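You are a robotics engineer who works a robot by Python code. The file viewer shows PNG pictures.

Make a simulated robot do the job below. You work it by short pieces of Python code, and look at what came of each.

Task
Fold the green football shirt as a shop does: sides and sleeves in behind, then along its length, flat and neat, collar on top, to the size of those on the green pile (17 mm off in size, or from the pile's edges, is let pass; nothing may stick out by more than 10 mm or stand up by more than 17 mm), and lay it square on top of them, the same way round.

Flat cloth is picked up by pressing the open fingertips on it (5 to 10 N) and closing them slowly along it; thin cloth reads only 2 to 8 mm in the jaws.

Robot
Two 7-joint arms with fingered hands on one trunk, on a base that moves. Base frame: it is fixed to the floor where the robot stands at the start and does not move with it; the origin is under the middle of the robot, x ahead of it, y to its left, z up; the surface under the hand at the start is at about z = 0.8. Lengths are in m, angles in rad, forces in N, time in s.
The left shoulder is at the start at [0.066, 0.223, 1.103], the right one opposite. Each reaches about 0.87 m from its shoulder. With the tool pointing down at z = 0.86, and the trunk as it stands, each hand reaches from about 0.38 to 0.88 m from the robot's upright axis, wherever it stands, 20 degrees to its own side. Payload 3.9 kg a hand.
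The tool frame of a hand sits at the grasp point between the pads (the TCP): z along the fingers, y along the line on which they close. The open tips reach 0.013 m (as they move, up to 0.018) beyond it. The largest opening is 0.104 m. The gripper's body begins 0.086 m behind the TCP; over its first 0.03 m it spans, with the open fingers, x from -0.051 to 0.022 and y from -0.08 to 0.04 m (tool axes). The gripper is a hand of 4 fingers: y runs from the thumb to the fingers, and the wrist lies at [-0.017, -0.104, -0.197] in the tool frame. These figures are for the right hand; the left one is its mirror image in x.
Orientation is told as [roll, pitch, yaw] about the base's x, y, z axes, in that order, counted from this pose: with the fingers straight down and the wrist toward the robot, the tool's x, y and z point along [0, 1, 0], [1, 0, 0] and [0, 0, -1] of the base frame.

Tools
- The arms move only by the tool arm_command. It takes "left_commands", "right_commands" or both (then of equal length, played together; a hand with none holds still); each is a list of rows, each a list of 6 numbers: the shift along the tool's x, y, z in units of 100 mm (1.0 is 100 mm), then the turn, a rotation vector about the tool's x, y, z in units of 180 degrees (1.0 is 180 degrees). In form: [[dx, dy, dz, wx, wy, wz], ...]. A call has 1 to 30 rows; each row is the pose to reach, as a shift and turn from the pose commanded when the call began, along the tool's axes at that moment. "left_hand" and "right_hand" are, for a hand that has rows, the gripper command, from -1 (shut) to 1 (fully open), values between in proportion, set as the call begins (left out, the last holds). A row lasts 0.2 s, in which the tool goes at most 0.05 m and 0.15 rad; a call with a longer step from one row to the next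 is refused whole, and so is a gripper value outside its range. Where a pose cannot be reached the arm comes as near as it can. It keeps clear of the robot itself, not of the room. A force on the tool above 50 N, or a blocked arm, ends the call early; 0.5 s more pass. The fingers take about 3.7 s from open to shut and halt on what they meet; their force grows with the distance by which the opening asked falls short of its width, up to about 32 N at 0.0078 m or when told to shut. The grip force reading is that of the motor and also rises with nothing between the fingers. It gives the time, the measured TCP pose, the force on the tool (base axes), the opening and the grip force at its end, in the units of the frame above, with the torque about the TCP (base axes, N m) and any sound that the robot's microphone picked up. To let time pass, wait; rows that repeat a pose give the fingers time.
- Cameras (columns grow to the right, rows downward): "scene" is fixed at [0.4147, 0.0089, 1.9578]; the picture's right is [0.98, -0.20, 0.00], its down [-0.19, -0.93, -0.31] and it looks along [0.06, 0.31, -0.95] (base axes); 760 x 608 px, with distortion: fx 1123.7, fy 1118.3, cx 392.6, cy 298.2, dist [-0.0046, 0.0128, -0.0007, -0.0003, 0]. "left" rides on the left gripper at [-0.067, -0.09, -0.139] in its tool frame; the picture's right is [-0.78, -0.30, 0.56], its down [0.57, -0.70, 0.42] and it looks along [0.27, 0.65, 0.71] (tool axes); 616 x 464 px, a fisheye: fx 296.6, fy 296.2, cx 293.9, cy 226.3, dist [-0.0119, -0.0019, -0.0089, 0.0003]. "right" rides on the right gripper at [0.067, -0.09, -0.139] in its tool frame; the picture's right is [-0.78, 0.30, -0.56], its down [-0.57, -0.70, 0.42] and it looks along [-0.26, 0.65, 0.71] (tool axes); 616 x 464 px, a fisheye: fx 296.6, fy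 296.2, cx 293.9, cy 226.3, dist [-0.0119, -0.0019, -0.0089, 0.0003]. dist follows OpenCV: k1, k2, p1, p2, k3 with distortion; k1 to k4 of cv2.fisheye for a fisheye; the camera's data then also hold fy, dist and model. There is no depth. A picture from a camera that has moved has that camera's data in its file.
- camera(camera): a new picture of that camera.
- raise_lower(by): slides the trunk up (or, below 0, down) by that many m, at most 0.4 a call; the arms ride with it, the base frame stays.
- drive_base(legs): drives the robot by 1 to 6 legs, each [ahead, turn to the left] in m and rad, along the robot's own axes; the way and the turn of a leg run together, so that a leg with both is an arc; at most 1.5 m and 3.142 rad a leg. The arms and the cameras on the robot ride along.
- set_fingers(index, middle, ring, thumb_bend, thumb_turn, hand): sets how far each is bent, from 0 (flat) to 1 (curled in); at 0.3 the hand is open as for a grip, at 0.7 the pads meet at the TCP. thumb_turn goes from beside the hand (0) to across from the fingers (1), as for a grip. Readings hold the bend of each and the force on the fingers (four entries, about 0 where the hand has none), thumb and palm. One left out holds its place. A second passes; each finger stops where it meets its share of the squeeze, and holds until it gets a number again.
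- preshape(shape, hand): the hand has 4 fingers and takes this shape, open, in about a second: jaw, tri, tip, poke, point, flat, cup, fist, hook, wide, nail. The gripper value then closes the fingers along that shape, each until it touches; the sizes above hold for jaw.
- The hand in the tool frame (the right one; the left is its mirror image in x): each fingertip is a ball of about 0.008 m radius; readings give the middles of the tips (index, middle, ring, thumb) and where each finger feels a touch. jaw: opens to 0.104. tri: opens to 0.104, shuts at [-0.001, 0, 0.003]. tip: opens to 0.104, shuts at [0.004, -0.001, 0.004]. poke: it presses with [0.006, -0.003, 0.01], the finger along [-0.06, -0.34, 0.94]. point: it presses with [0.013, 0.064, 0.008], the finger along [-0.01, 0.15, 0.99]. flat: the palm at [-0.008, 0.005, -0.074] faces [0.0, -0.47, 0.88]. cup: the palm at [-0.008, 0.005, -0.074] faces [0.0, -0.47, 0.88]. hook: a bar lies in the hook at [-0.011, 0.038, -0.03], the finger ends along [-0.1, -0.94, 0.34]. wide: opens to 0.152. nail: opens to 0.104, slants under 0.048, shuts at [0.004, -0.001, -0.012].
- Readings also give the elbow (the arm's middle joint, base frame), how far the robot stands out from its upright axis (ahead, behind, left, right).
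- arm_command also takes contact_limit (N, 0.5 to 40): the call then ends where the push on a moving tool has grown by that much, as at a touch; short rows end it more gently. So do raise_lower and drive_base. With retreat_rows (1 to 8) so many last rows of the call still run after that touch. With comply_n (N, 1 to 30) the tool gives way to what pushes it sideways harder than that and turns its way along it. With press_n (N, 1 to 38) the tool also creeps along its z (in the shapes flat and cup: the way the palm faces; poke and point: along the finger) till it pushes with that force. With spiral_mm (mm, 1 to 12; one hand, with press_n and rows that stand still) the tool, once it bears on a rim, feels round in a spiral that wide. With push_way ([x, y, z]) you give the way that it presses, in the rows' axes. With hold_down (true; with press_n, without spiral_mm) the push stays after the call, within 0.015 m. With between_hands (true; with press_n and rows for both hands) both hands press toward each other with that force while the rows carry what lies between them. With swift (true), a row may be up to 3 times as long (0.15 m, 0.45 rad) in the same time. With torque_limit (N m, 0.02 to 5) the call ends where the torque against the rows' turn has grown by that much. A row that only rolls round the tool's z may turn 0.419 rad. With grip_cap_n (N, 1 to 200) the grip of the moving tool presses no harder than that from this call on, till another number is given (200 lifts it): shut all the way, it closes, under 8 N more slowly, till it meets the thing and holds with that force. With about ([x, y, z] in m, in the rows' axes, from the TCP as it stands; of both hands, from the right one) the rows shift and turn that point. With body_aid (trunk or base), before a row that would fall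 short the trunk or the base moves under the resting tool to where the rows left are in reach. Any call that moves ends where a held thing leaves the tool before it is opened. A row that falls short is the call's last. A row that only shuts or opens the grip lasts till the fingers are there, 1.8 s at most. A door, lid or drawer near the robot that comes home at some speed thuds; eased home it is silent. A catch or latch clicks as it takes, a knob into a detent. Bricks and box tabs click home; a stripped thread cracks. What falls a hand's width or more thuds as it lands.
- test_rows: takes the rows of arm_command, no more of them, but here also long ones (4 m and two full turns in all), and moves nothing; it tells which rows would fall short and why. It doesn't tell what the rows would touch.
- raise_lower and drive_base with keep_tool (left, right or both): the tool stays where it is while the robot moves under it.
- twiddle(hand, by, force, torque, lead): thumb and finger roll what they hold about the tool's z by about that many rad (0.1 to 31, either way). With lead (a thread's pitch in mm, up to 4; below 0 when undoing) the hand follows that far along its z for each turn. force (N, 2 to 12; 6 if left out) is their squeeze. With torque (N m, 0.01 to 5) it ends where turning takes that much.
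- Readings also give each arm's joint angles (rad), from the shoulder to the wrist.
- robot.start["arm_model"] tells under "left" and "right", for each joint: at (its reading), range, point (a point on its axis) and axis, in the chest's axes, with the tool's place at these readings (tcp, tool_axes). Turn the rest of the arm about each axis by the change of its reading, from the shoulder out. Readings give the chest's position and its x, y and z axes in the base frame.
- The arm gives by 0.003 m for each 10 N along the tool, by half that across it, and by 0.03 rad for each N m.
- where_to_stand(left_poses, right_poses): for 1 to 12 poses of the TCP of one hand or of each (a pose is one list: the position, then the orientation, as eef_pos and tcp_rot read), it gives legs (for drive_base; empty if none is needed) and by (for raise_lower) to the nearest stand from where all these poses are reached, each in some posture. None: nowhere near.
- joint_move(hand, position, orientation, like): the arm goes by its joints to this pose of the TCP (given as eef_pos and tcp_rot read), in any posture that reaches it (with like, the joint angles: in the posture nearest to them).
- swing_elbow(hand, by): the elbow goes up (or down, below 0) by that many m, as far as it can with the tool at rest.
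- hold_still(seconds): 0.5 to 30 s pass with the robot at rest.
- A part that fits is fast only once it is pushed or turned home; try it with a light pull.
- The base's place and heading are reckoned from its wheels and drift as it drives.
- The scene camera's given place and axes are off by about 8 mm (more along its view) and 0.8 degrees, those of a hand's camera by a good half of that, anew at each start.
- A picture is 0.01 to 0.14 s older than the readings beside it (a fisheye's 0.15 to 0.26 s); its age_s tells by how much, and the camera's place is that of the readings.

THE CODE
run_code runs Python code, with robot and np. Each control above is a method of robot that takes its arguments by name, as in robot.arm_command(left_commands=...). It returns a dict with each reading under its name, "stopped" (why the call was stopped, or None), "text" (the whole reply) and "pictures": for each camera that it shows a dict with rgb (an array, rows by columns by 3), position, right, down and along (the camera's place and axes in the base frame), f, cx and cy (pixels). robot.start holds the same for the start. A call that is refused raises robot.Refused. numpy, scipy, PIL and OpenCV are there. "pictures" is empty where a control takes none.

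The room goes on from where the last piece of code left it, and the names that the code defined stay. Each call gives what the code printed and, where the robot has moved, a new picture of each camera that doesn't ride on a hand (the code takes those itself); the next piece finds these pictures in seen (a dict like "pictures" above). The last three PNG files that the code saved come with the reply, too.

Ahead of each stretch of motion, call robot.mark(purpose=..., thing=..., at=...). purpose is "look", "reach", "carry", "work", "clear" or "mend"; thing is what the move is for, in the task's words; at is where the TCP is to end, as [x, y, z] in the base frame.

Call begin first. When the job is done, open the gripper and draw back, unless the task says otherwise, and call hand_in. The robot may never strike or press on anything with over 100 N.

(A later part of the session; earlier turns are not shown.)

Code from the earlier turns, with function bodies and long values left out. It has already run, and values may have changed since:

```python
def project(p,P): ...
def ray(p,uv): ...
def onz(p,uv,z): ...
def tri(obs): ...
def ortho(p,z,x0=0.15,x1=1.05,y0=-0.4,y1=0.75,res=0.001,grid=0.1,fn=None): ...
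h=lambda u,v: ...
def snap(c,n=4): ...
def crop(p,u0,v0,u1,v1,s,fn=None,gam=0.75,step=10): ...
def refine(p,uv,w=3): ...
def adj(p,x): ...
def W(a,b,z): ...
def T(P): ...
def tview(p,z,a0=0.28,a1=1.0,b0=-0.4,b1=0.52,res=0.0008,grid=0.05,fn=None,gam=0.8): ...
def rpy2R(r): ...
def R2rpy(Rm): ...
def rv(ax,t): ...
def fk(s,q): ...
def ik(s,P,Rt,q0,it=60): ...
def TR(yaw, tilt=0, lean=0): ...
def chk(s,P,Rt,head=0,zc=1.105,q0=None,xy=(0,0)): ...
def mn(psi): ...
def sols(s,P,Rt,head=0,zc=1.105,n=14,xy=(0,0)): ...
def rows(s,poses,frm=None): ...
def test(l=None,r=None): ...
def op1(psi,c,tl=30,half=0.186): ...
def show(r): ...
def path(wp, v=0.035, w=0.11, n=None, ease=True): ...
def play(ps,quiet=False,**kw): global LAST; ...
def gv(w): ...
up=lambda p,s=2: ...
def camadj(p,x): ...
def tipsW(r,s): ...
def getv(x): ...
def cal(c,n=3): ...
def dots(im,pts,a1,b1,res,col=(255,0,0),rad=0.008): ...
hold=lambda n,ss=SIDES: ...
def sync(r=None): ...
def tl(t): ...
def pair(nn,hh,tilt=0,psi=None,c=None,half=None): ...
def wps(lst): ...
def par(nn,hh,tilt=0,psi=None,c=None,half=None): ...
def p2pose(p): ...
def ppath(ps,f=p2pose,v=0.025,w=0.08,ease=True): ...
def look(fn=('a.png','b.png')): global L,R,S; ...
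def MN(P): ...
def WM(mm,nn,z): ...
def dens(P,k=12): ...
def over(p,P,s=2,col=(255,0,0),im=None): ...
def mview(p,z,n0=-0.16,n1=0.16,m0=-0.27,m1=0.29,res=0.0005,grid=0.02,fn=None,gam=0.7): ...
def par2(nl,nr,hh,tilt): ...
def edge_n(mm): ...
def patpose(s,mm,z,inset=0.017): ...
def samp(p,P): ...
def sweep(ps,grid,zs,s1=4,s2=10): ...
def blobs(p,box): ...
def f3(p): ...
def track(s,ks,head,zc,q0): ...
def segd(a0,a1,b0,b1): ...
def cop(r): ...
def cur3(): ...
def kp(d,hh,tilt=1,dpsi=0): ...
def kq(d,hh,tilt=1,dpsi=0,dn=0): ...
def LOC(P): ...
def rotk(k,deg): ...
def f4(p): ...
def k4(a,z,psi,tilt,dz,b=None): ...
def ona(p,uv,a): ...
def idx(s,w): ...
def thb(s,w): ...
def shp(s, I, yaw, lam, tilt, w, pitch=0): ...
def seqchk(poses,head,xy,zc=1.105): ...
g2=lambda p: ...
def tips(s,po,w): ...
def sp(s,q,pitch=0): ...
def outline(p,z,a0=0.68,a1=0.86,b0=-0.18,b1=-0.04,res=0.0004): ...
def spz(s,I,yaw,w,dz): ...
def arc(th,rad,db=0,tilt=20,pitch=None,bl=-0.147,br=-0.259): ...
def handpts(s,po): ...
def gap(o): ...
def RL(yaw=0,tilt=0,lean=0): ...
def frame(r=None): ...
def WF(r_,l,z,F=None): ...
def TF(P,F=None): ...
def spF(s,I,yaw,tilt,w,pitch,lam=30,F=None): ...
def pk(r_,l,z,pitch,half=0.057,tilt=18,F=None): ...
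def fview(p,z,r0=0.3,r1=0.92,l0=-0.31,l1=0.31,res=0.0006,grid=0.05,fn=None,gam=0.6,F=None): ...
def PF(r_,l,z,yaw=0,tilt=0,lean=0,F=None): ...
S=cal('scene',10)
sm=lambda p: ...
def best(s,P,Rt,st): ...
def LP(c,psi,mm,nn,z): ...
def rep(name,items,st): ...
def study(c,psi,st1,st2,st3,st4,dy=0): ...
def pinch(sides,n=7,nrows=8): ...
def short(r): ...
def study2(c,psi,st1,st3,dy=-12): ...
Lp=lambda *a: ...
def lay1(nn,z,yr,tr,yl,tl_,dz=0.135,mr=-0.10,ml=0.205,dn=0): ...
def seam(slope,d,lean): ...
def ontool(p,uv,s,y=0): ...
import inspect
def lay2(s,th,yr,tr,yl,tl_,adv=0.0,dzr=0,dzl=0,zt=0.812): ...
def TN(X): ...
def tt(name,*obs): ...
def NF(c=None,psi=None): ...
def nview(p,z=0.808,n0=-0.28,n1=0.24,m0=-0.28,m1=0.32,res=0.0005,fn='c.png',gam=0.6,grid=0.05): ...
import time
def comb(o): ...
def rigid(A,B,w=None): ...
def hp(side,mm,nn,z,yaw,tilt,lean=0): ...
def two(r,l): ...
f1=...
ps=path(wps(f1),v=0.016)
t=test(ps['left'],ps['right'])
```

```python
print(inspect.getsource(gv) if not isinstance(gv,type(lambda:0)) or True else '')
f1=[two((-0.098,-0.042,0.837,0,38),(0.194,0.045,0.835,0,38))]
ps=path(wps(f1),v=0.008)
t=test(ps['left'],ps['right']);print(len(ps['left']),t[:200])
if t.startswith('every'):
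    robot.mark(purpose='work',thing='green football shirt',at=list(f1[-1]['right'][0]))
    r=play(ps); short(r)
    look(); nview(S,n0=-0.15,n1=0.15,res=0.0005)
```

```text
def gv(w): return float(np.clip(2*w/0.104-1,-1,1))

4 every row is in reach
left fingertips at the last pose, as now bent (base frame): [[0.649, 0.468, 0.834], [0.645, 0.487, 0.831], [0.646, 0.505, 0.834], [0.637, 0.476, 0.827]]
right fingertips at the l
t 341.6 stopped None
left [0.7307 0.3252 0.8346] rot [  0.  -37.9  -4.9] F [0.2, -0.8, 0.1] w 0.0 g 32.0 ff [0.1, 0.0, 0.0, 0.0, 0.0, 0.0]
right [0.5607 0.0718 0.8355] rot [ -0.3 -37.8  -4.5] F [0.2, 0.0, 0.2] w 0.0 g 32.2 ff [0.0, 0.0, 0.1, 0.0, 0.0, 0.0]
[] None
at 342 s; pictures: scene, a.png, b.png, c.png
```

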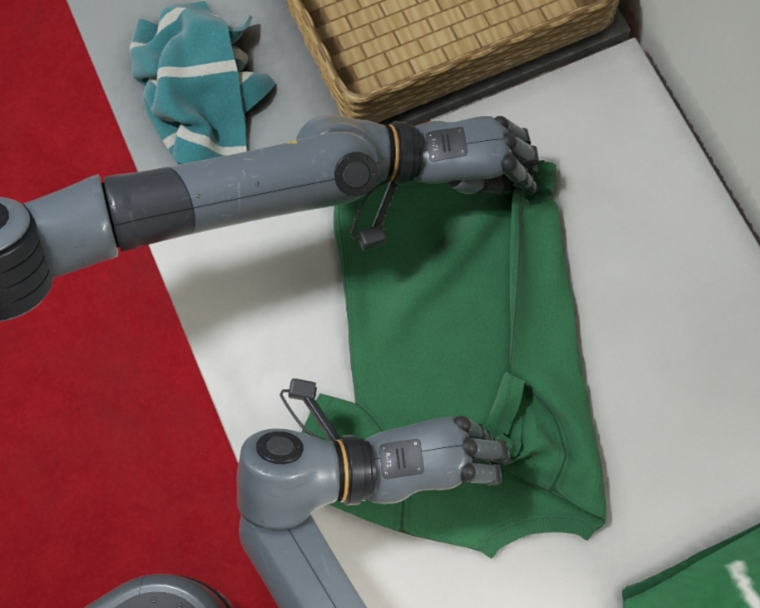

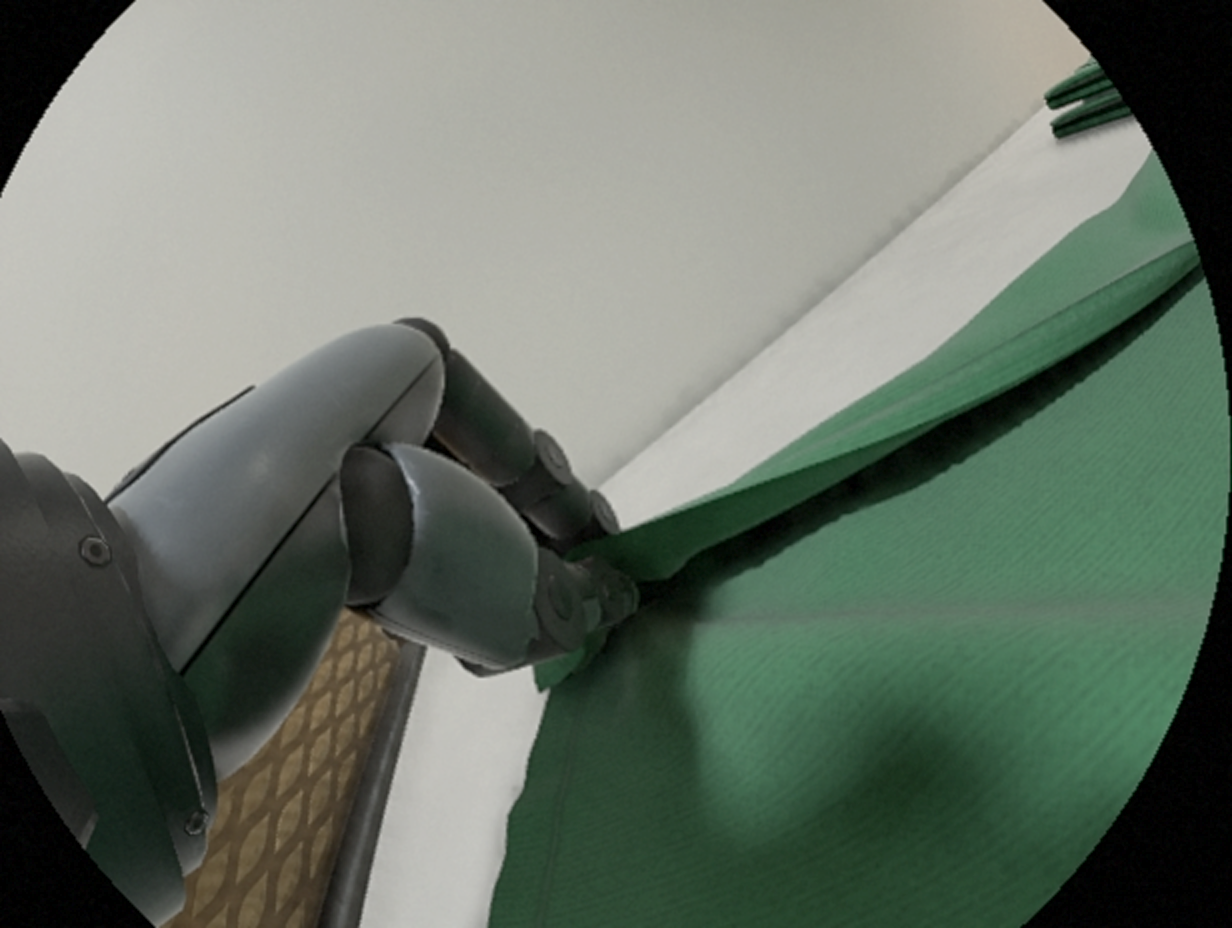

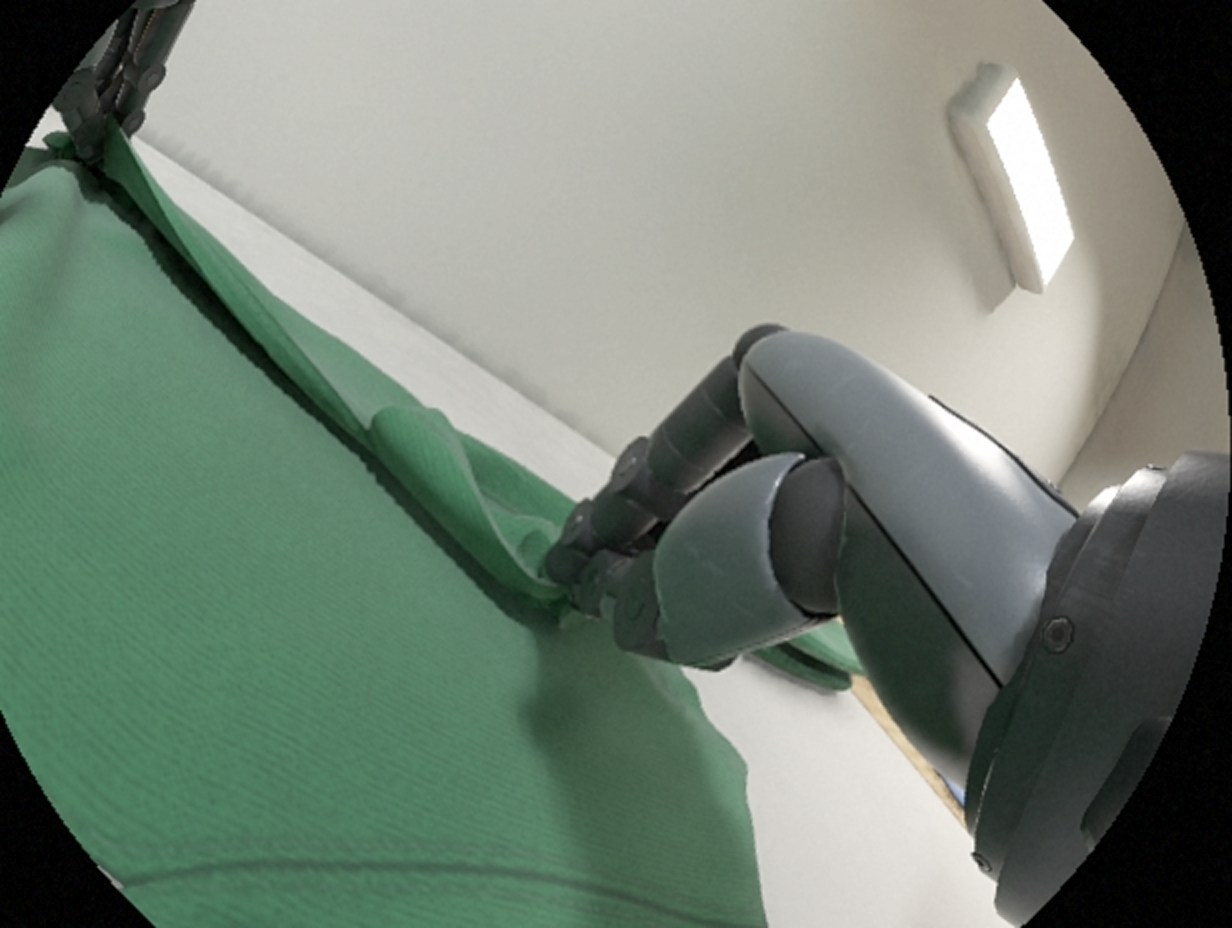

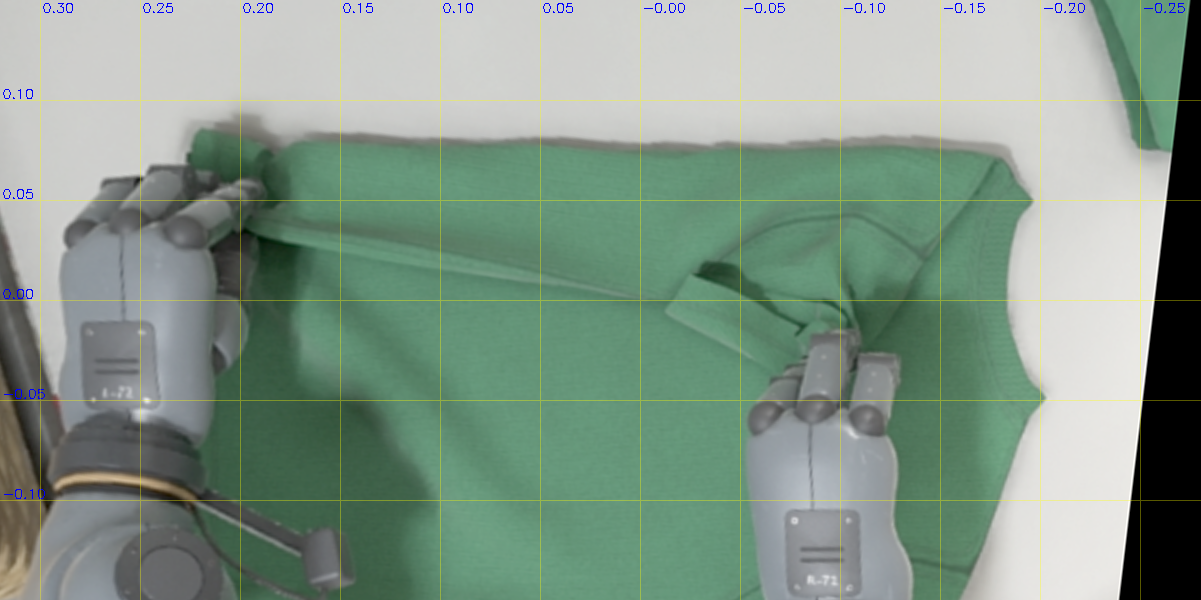

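```python
f1=[two((-0.099,-0.015,0.862,0,36),(0.194,0.060,0.846,0,36)),
    two((-0.100,0.010,0.868,0,36),(0.194,0.072,0.848,0,36)),
    two((-0.100,-0.010,0.845,0,37),(0.194,0.064,0.839,0,37))]
ps=path(wps(f1),v=0.012)
t=test(ps['left'],ps['right']);print(len(ps['left']),t[:200])
if t.startswith('every'):
    robot.mark(purpose='mend',thing='green football shirt',at=list(f1[-1]['right'][0]))
    r=play(ps); short(r)
    look(); nview(S,n0=-0.15,n1=0.15,res=0.0005)
```

```text
10 every row is in reach
left fingertips at the last pose, as now bent (base frame): [[0.668, 0.467, 0.838], [0.664, 0.485, 0.835], [0.665, 0.503, 0.838], [0.657, 0.474, 0.832]]
right fingertips at the l
t 344.2 stopped None
left [0.7478 0.3196 0.839 ] rot [ -0.1 -36.5  -4.7] F [0.2, -0.7, 0.2] w 0.0 g 32.1 ff [0.0, 0.0, 0.1, 0.1, 0.0, 0.0]
right [0.5904 0.0611 0.8437] rot [ -0.3 -37.2  -4.5] F [0.2, -0.1, 0.3] w 0.0 g 31.6 ff [0.1, 0.1, 0.1, 0.0, 0.0, 0.0]
[] None
at 345 s; pictures: scene, a.png, b.png, c.png
```

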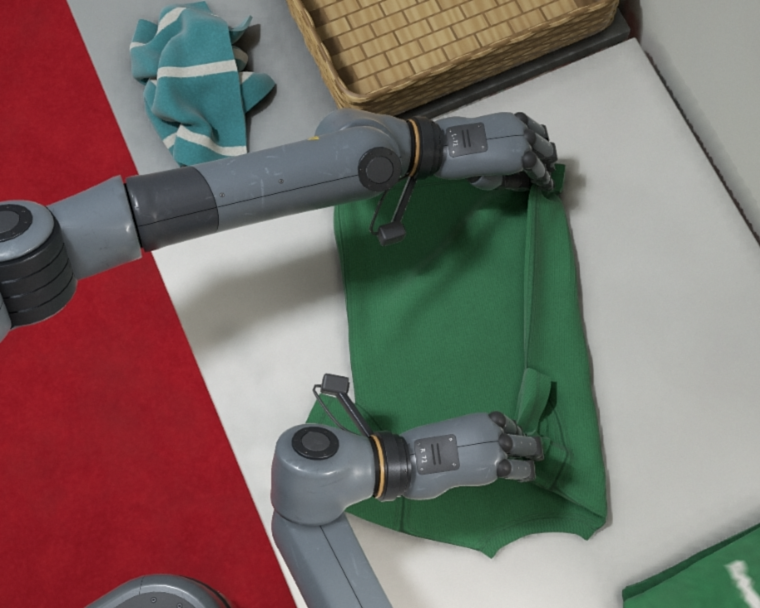

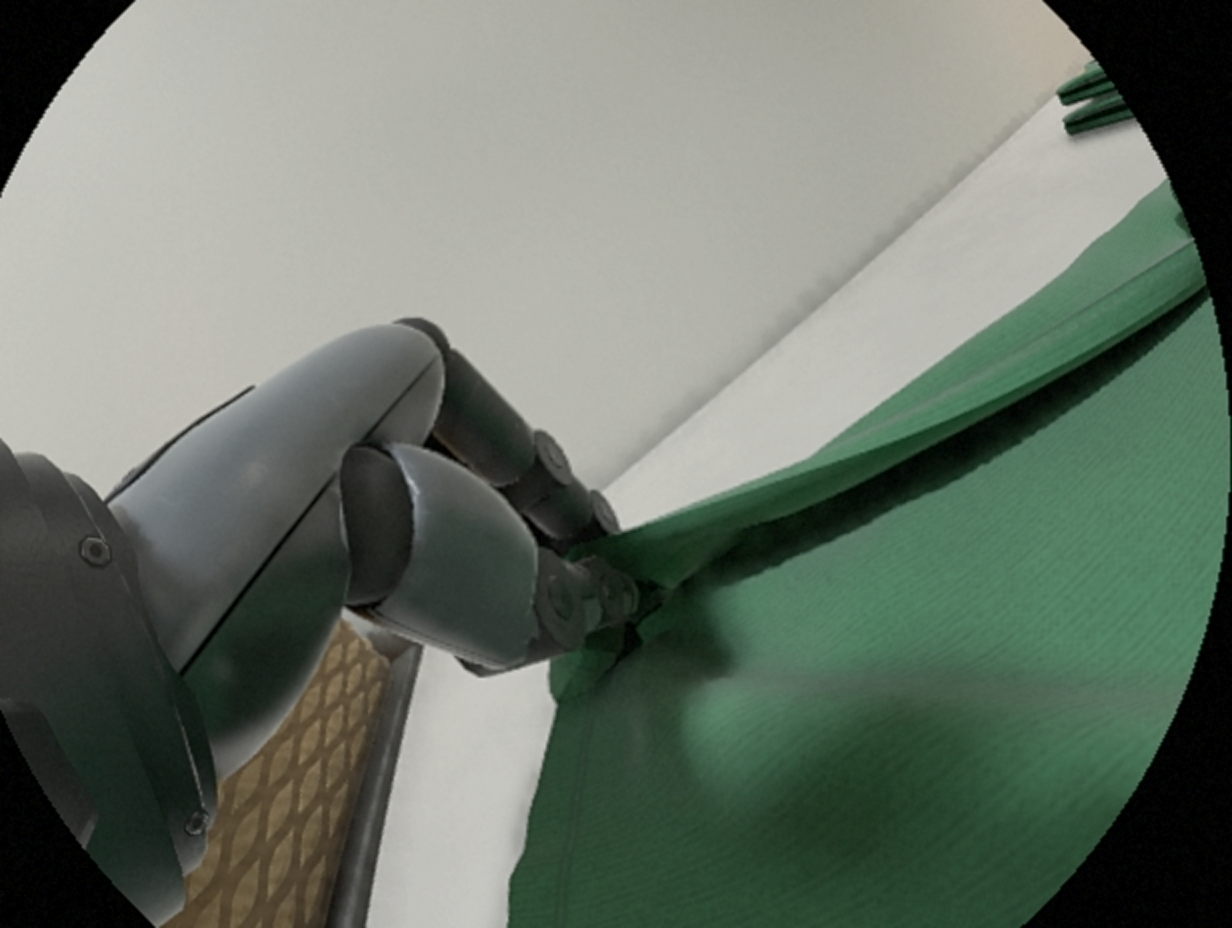

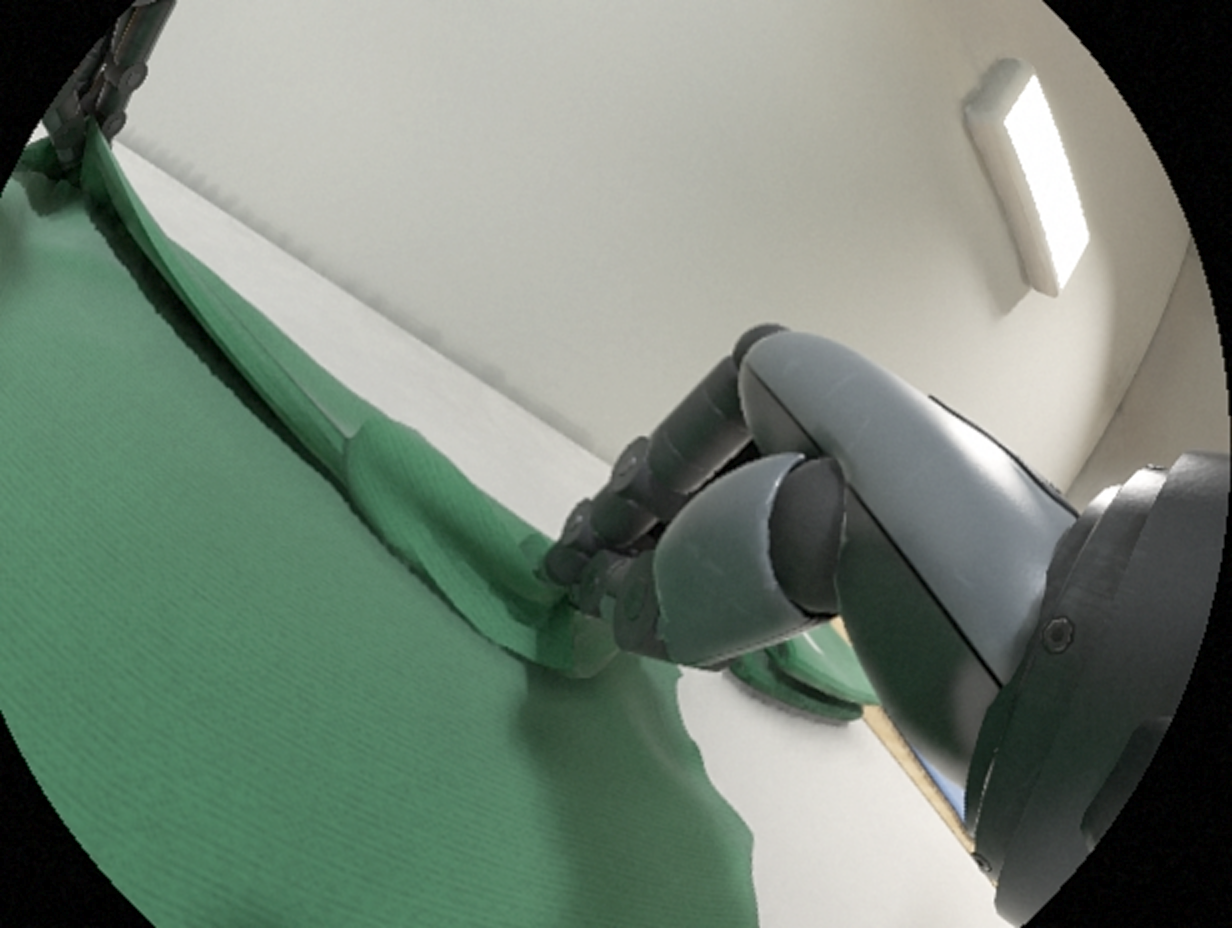

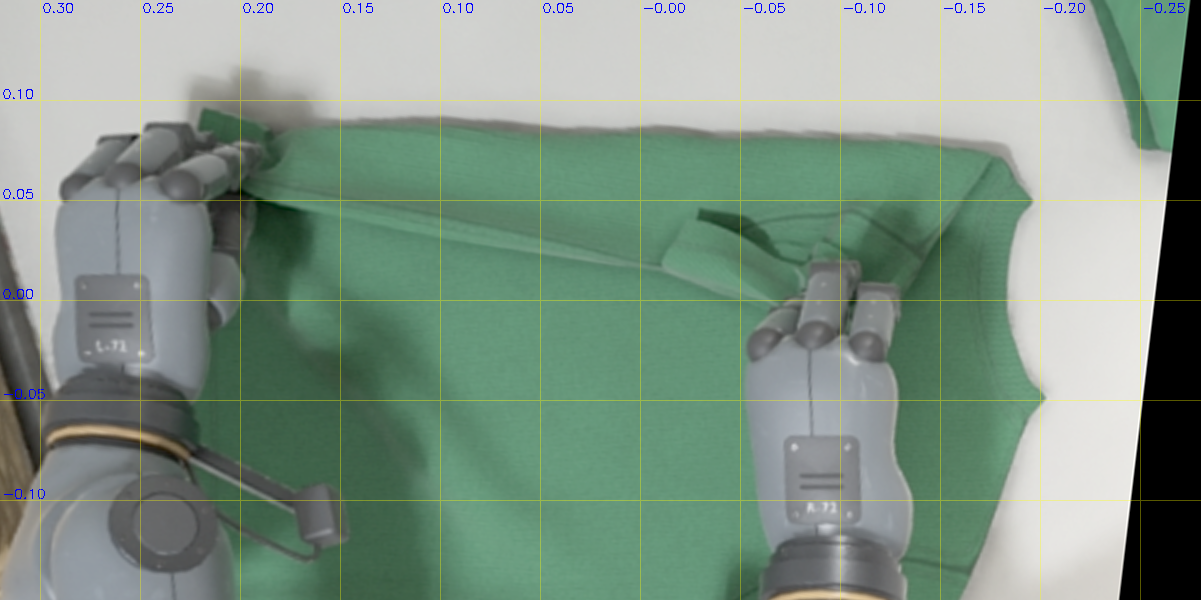

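```python
f1=[two((-0.101,0.035,0.900,2,31),(0.193,0.074,0.850,0,33)),
    two((-0.105,0.095,0.932,4,24),(0.193,0.088,0.858,0,30)),
    two((-0.110,0.142,0.908,4,20),(0.190,0.090,0.858,0,30)),
    two((-0.112,0.140,0.890,4,22),(0.190,0.090,0.856,0,30)),
    two((-0.112,0.090,0.896,4,26),(0.190,0.084,0.854,0,31)),
    two((-0.110,0.048,0.885,2,30),(0.191,0.076,0.850,0,32)),
    two((-0.106,0.012,0.862,0,33),(0.192,0.068,0.845,0,34)),
    two((-0.102,-0.014,0.845,0,36),(0.193,0.058,0.839,0,36))]
print([np.linalg.norm(p['right'][0]-p['left'][0]).round(3) for p in f1])
ps=path(wps(f1),v=0.018)
t=test(ps['left'],ps['right']);print(len(ps['left']),t[:200])
if t.startswith('every'):
    robot.mark(purpose='mend',thing='green football shirt',at=list(f1[-1]['right'][0]))
    r=play(ps); short(r); time.sleep(0.3)
    look(); nview(S,n0=-0.15,n1=0.15,res=0.0005)
```

```text
[np.float64(0.301), np.float64(0.307), np.float64(0.309), np.float64(0.308), np.float64(0.305), np.float64(0.304), np.float64(0.304), np.float64(0.304)]
27 every row is in reach
left fingertips at the last pose, as now bent (base frame): [[0.662, 0.466, 0.838], [0.658, 0.485, 0.835], [0.659, 0.503, 0.838], [0.651, 0.473, 0.832]]
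right fingertips at the l
t 350.4 stopped None
left [0.7418 0.3204 0.8391] rot [  0.1 -35.8  -5. ] F [0.3, -0.5, 0.2] w 0.0 g 32.1 ff [0.1, 0.0, 0.0, 0.0, 0.1, 0.1]
right [0.5858 0.0596 0.8436] rot [ -0.5 -36.2  -4.5] F [0.1, 0.0, 0.3] w 0.0 g 32.3 ff [0.0, 0.0, 0.0, 0.0, 0.0, 0.1]
[] None
at 350 s; pictures: scene, a.png, b.png, c.png
```

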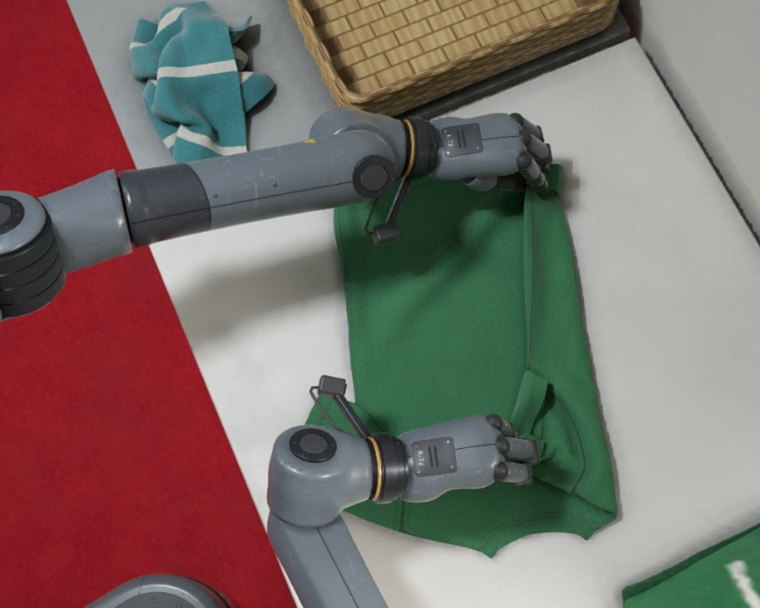

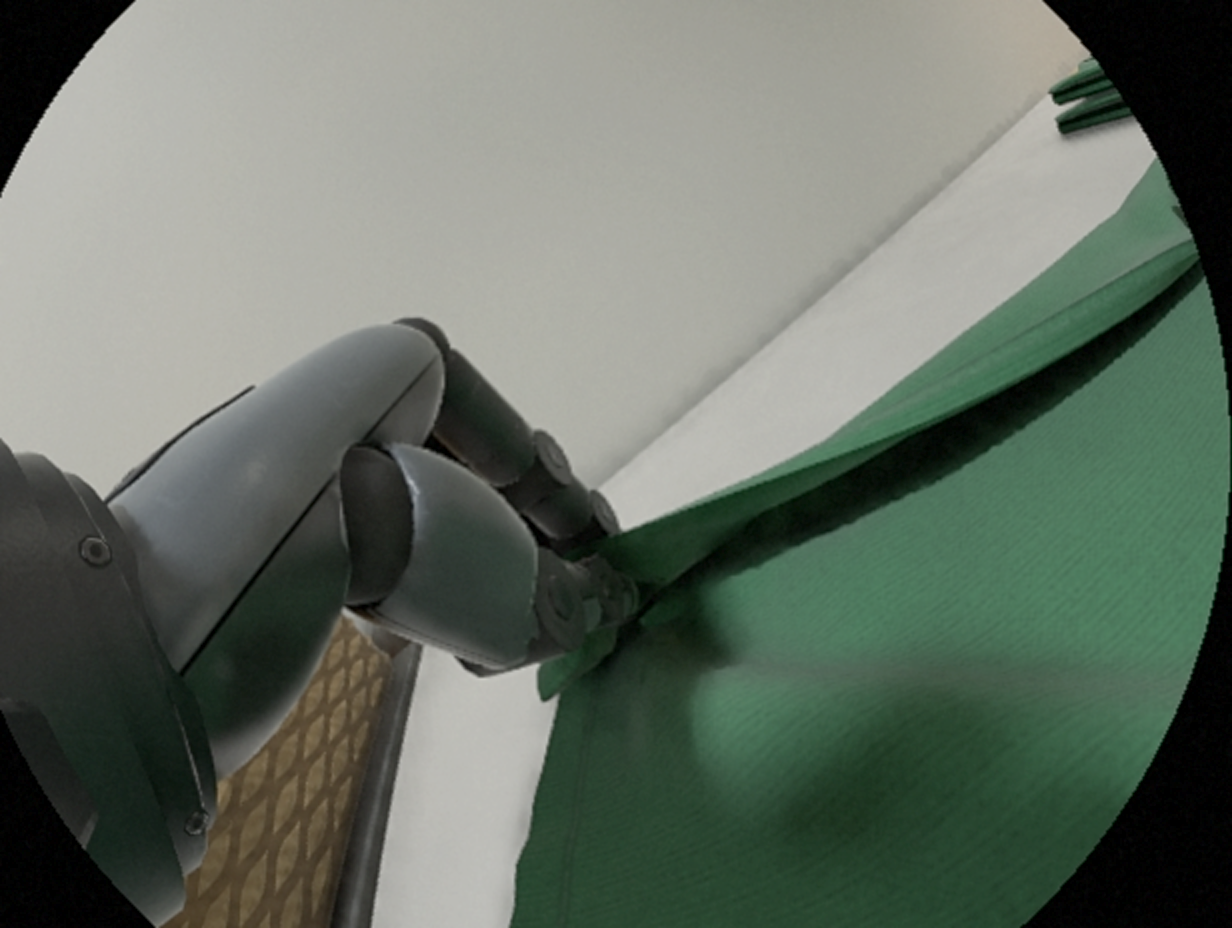

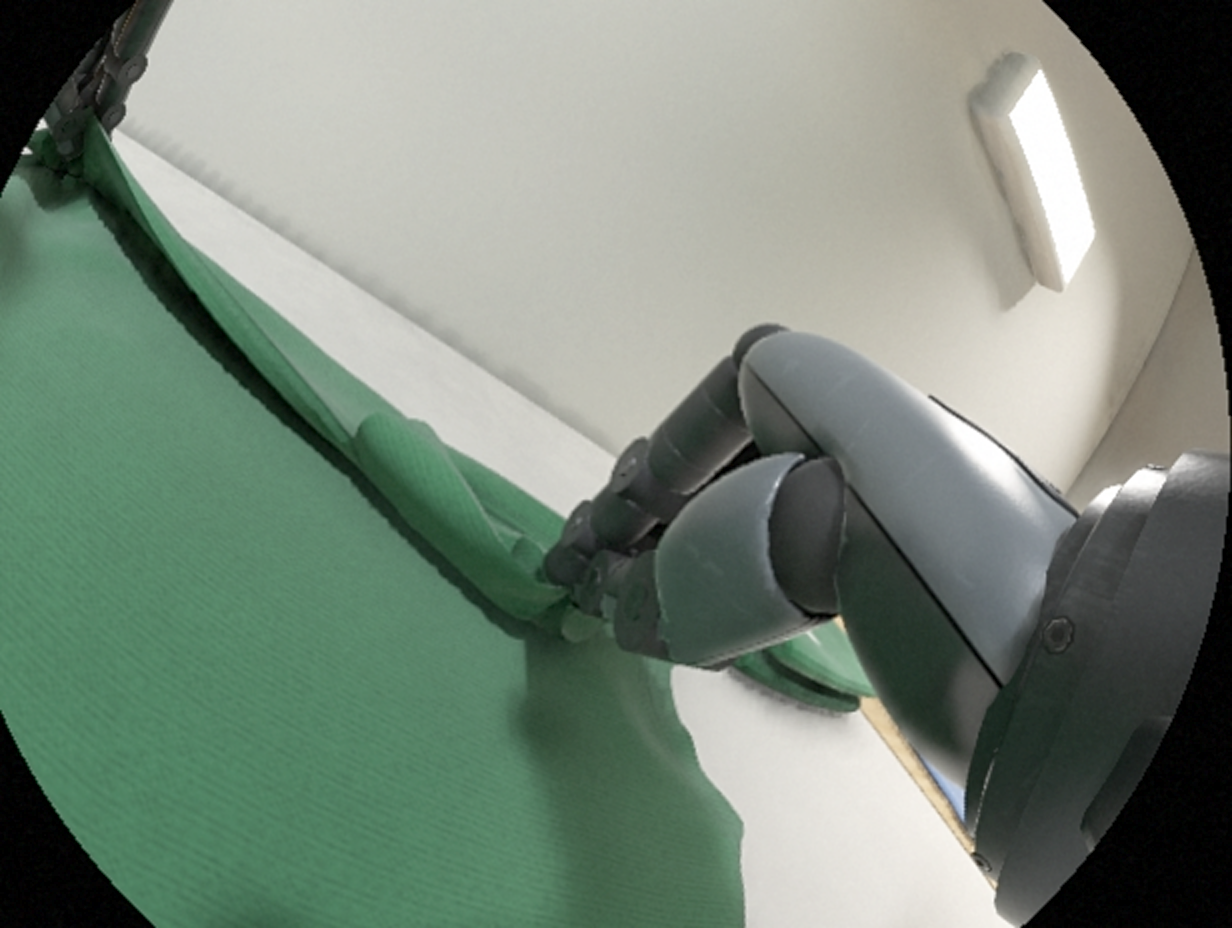

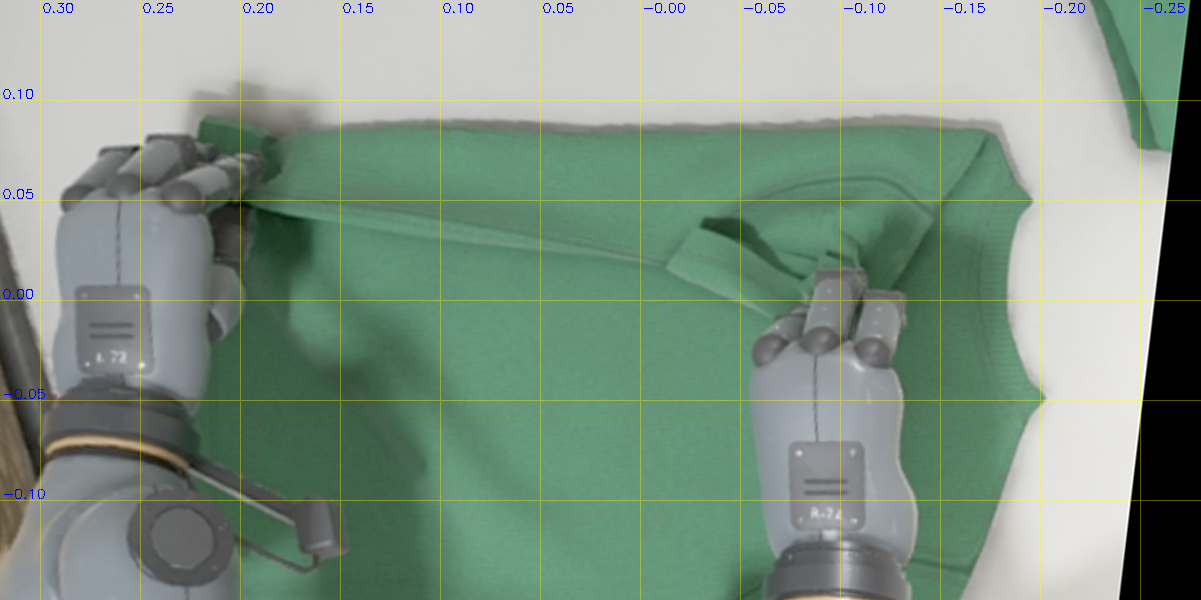

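```python
robot.mark(purpose='clear',thing='green football shirt',at=list(Lp(-0.102,-0.02,0.846)))
f1=[two((-0.102,-0.020,0.846,0,36),(0.193,0.052,0.842,0,36))]
ps=path(wps(f1),n=6)
r=play(ps,left_hand=gv(0.03),right_hand=gv(0.03)); time.sleep(0.3)
look(); nview(S,n0=-0.15,n1=0.15,res=0.0005);
```

```text
t 352.4 stopped None
left [0.7366 0.3215 0.8417] rot [  0.  -35.8  -5. ] F [0.3, -0.5, 0.1] w 0.0308 g 0.2 ff [0.1, 0.0, 0.0, 0.0, 0.0, 0.0]
right [0.5804 0.0617 0.8446] rot [ -0.5 -36.3  -4.5] F [0.1, 0.0, 0.4] w 0.0311 g 0.0 ff [0.1, 0.1, 0.0, 0.0, 0.0, 0.0]
at 353 s; pictures: scene, a.png, b.png, c.png
```

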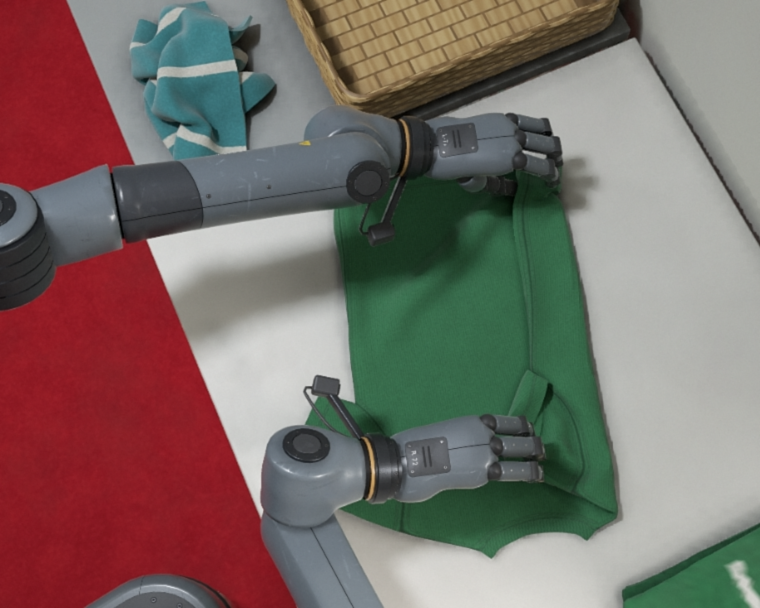

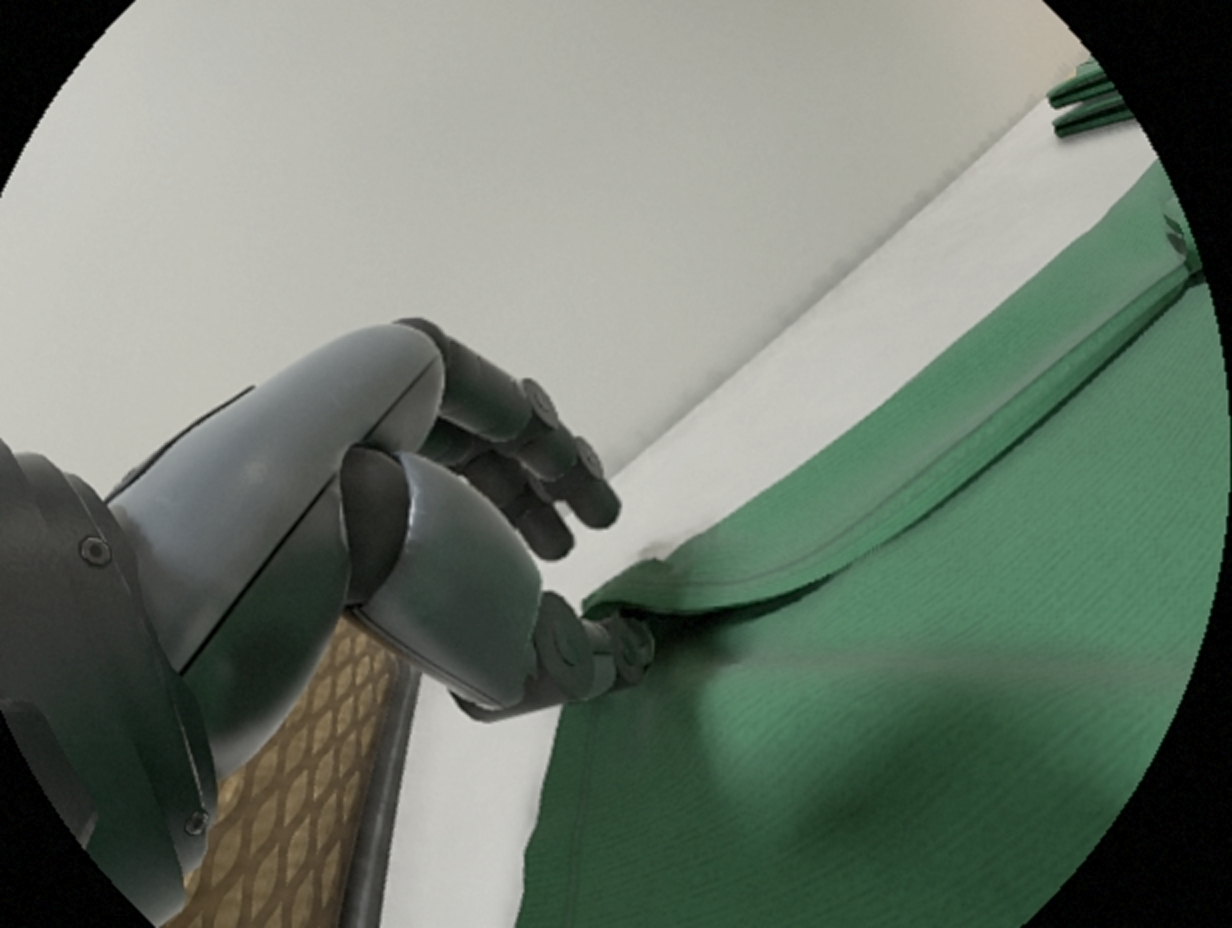

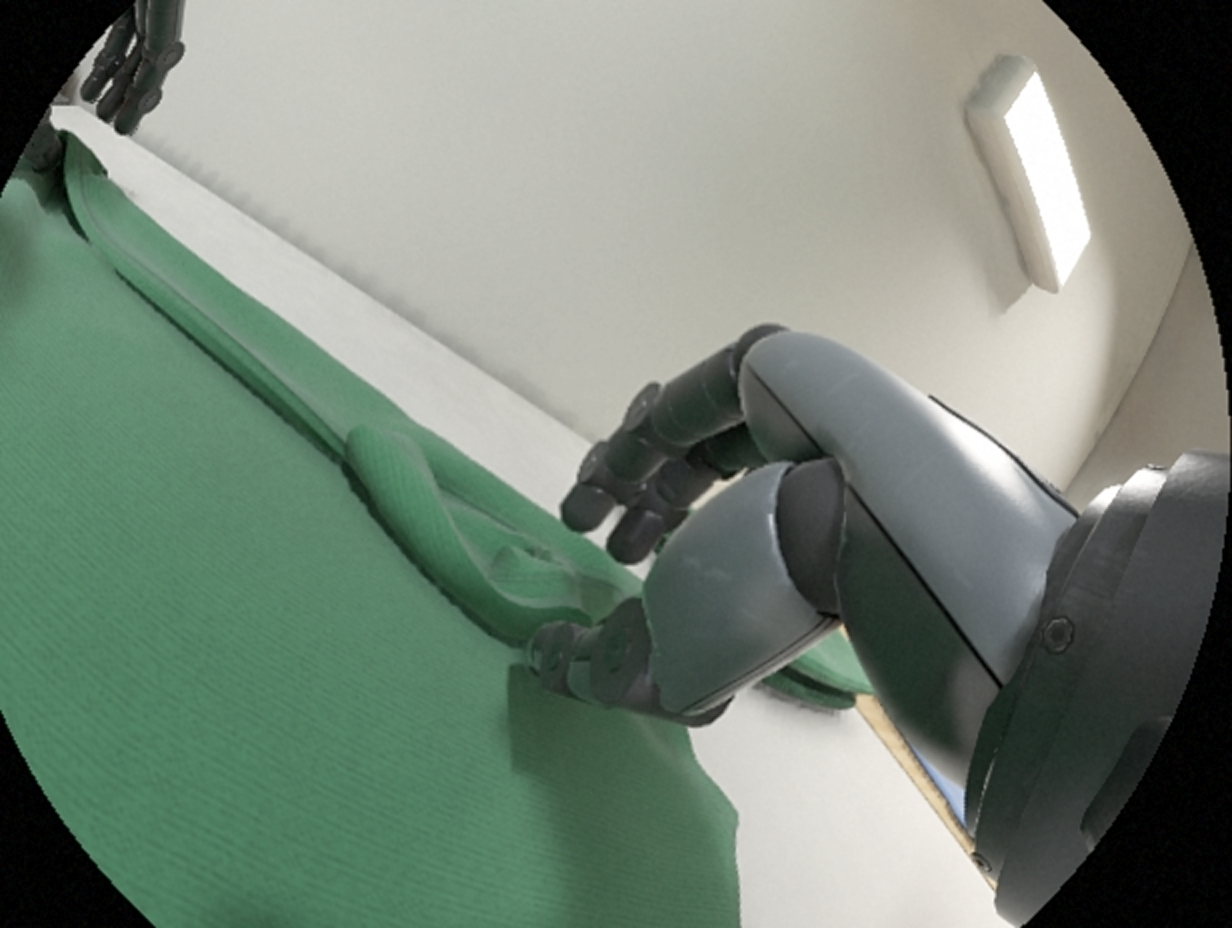

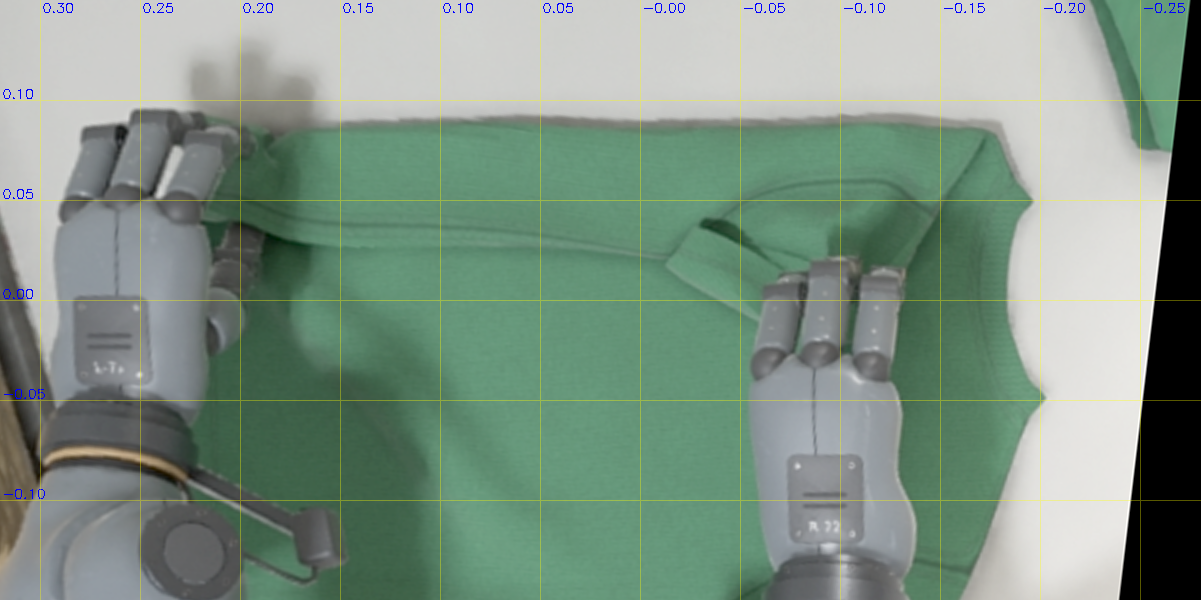

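```python
f1=[two((-0.102,-0.050,0.852,0,35),(0.193,0.020,0.846,0,35)),
    two((-0.102,-0.120,0.915,4,14),(0.193,-0.060,0.915,0,14))]
robot.mark(purpose='clear',thing='green football shirt',at=list(f1[-1]['right'][0]))
ps=path(wps(f1),v=0.02)
t=test(ps['left'],ps['right']);print(len(ps['left']),t[:200])
if t.startswith('every'):
    r=play(ps); short(r); time.sleep(0.3)
    look(); nview(S,n0=-0.15,n1=0.15,res=0.0005)
```

```text
9 every row is in reach
left fingertips at the last pose, as now bent (base frame): [[0.56, 0.473, 0.916], [0.561, 0.493, 0.916], [0.562, 0.513, 0.92], [0.515, 0.486, 0.906]]
right fingertips at the las
t 354.7 stopped None
left [0.6294 0.3561 0.9149] rot [  0.3 -13.8  -5. ] F [0.1, -0.4, 0.2] w 0.0308 g 0.0 ff [0.0, 0.0, 0.0, 0.0, 0.0, 0.0]
right [0.4854 0.0917 0.9137] rot [ -0.4 -14.2  -0.9] F [0.0, 0.2, 0.0] w 0.0311 g 0.0 ff [0.0, 0.0, 0.0, 0.0, 0.1, 0.1]
[] None
at 355 s; pictures: scene, a.png, b.png, c.png
```

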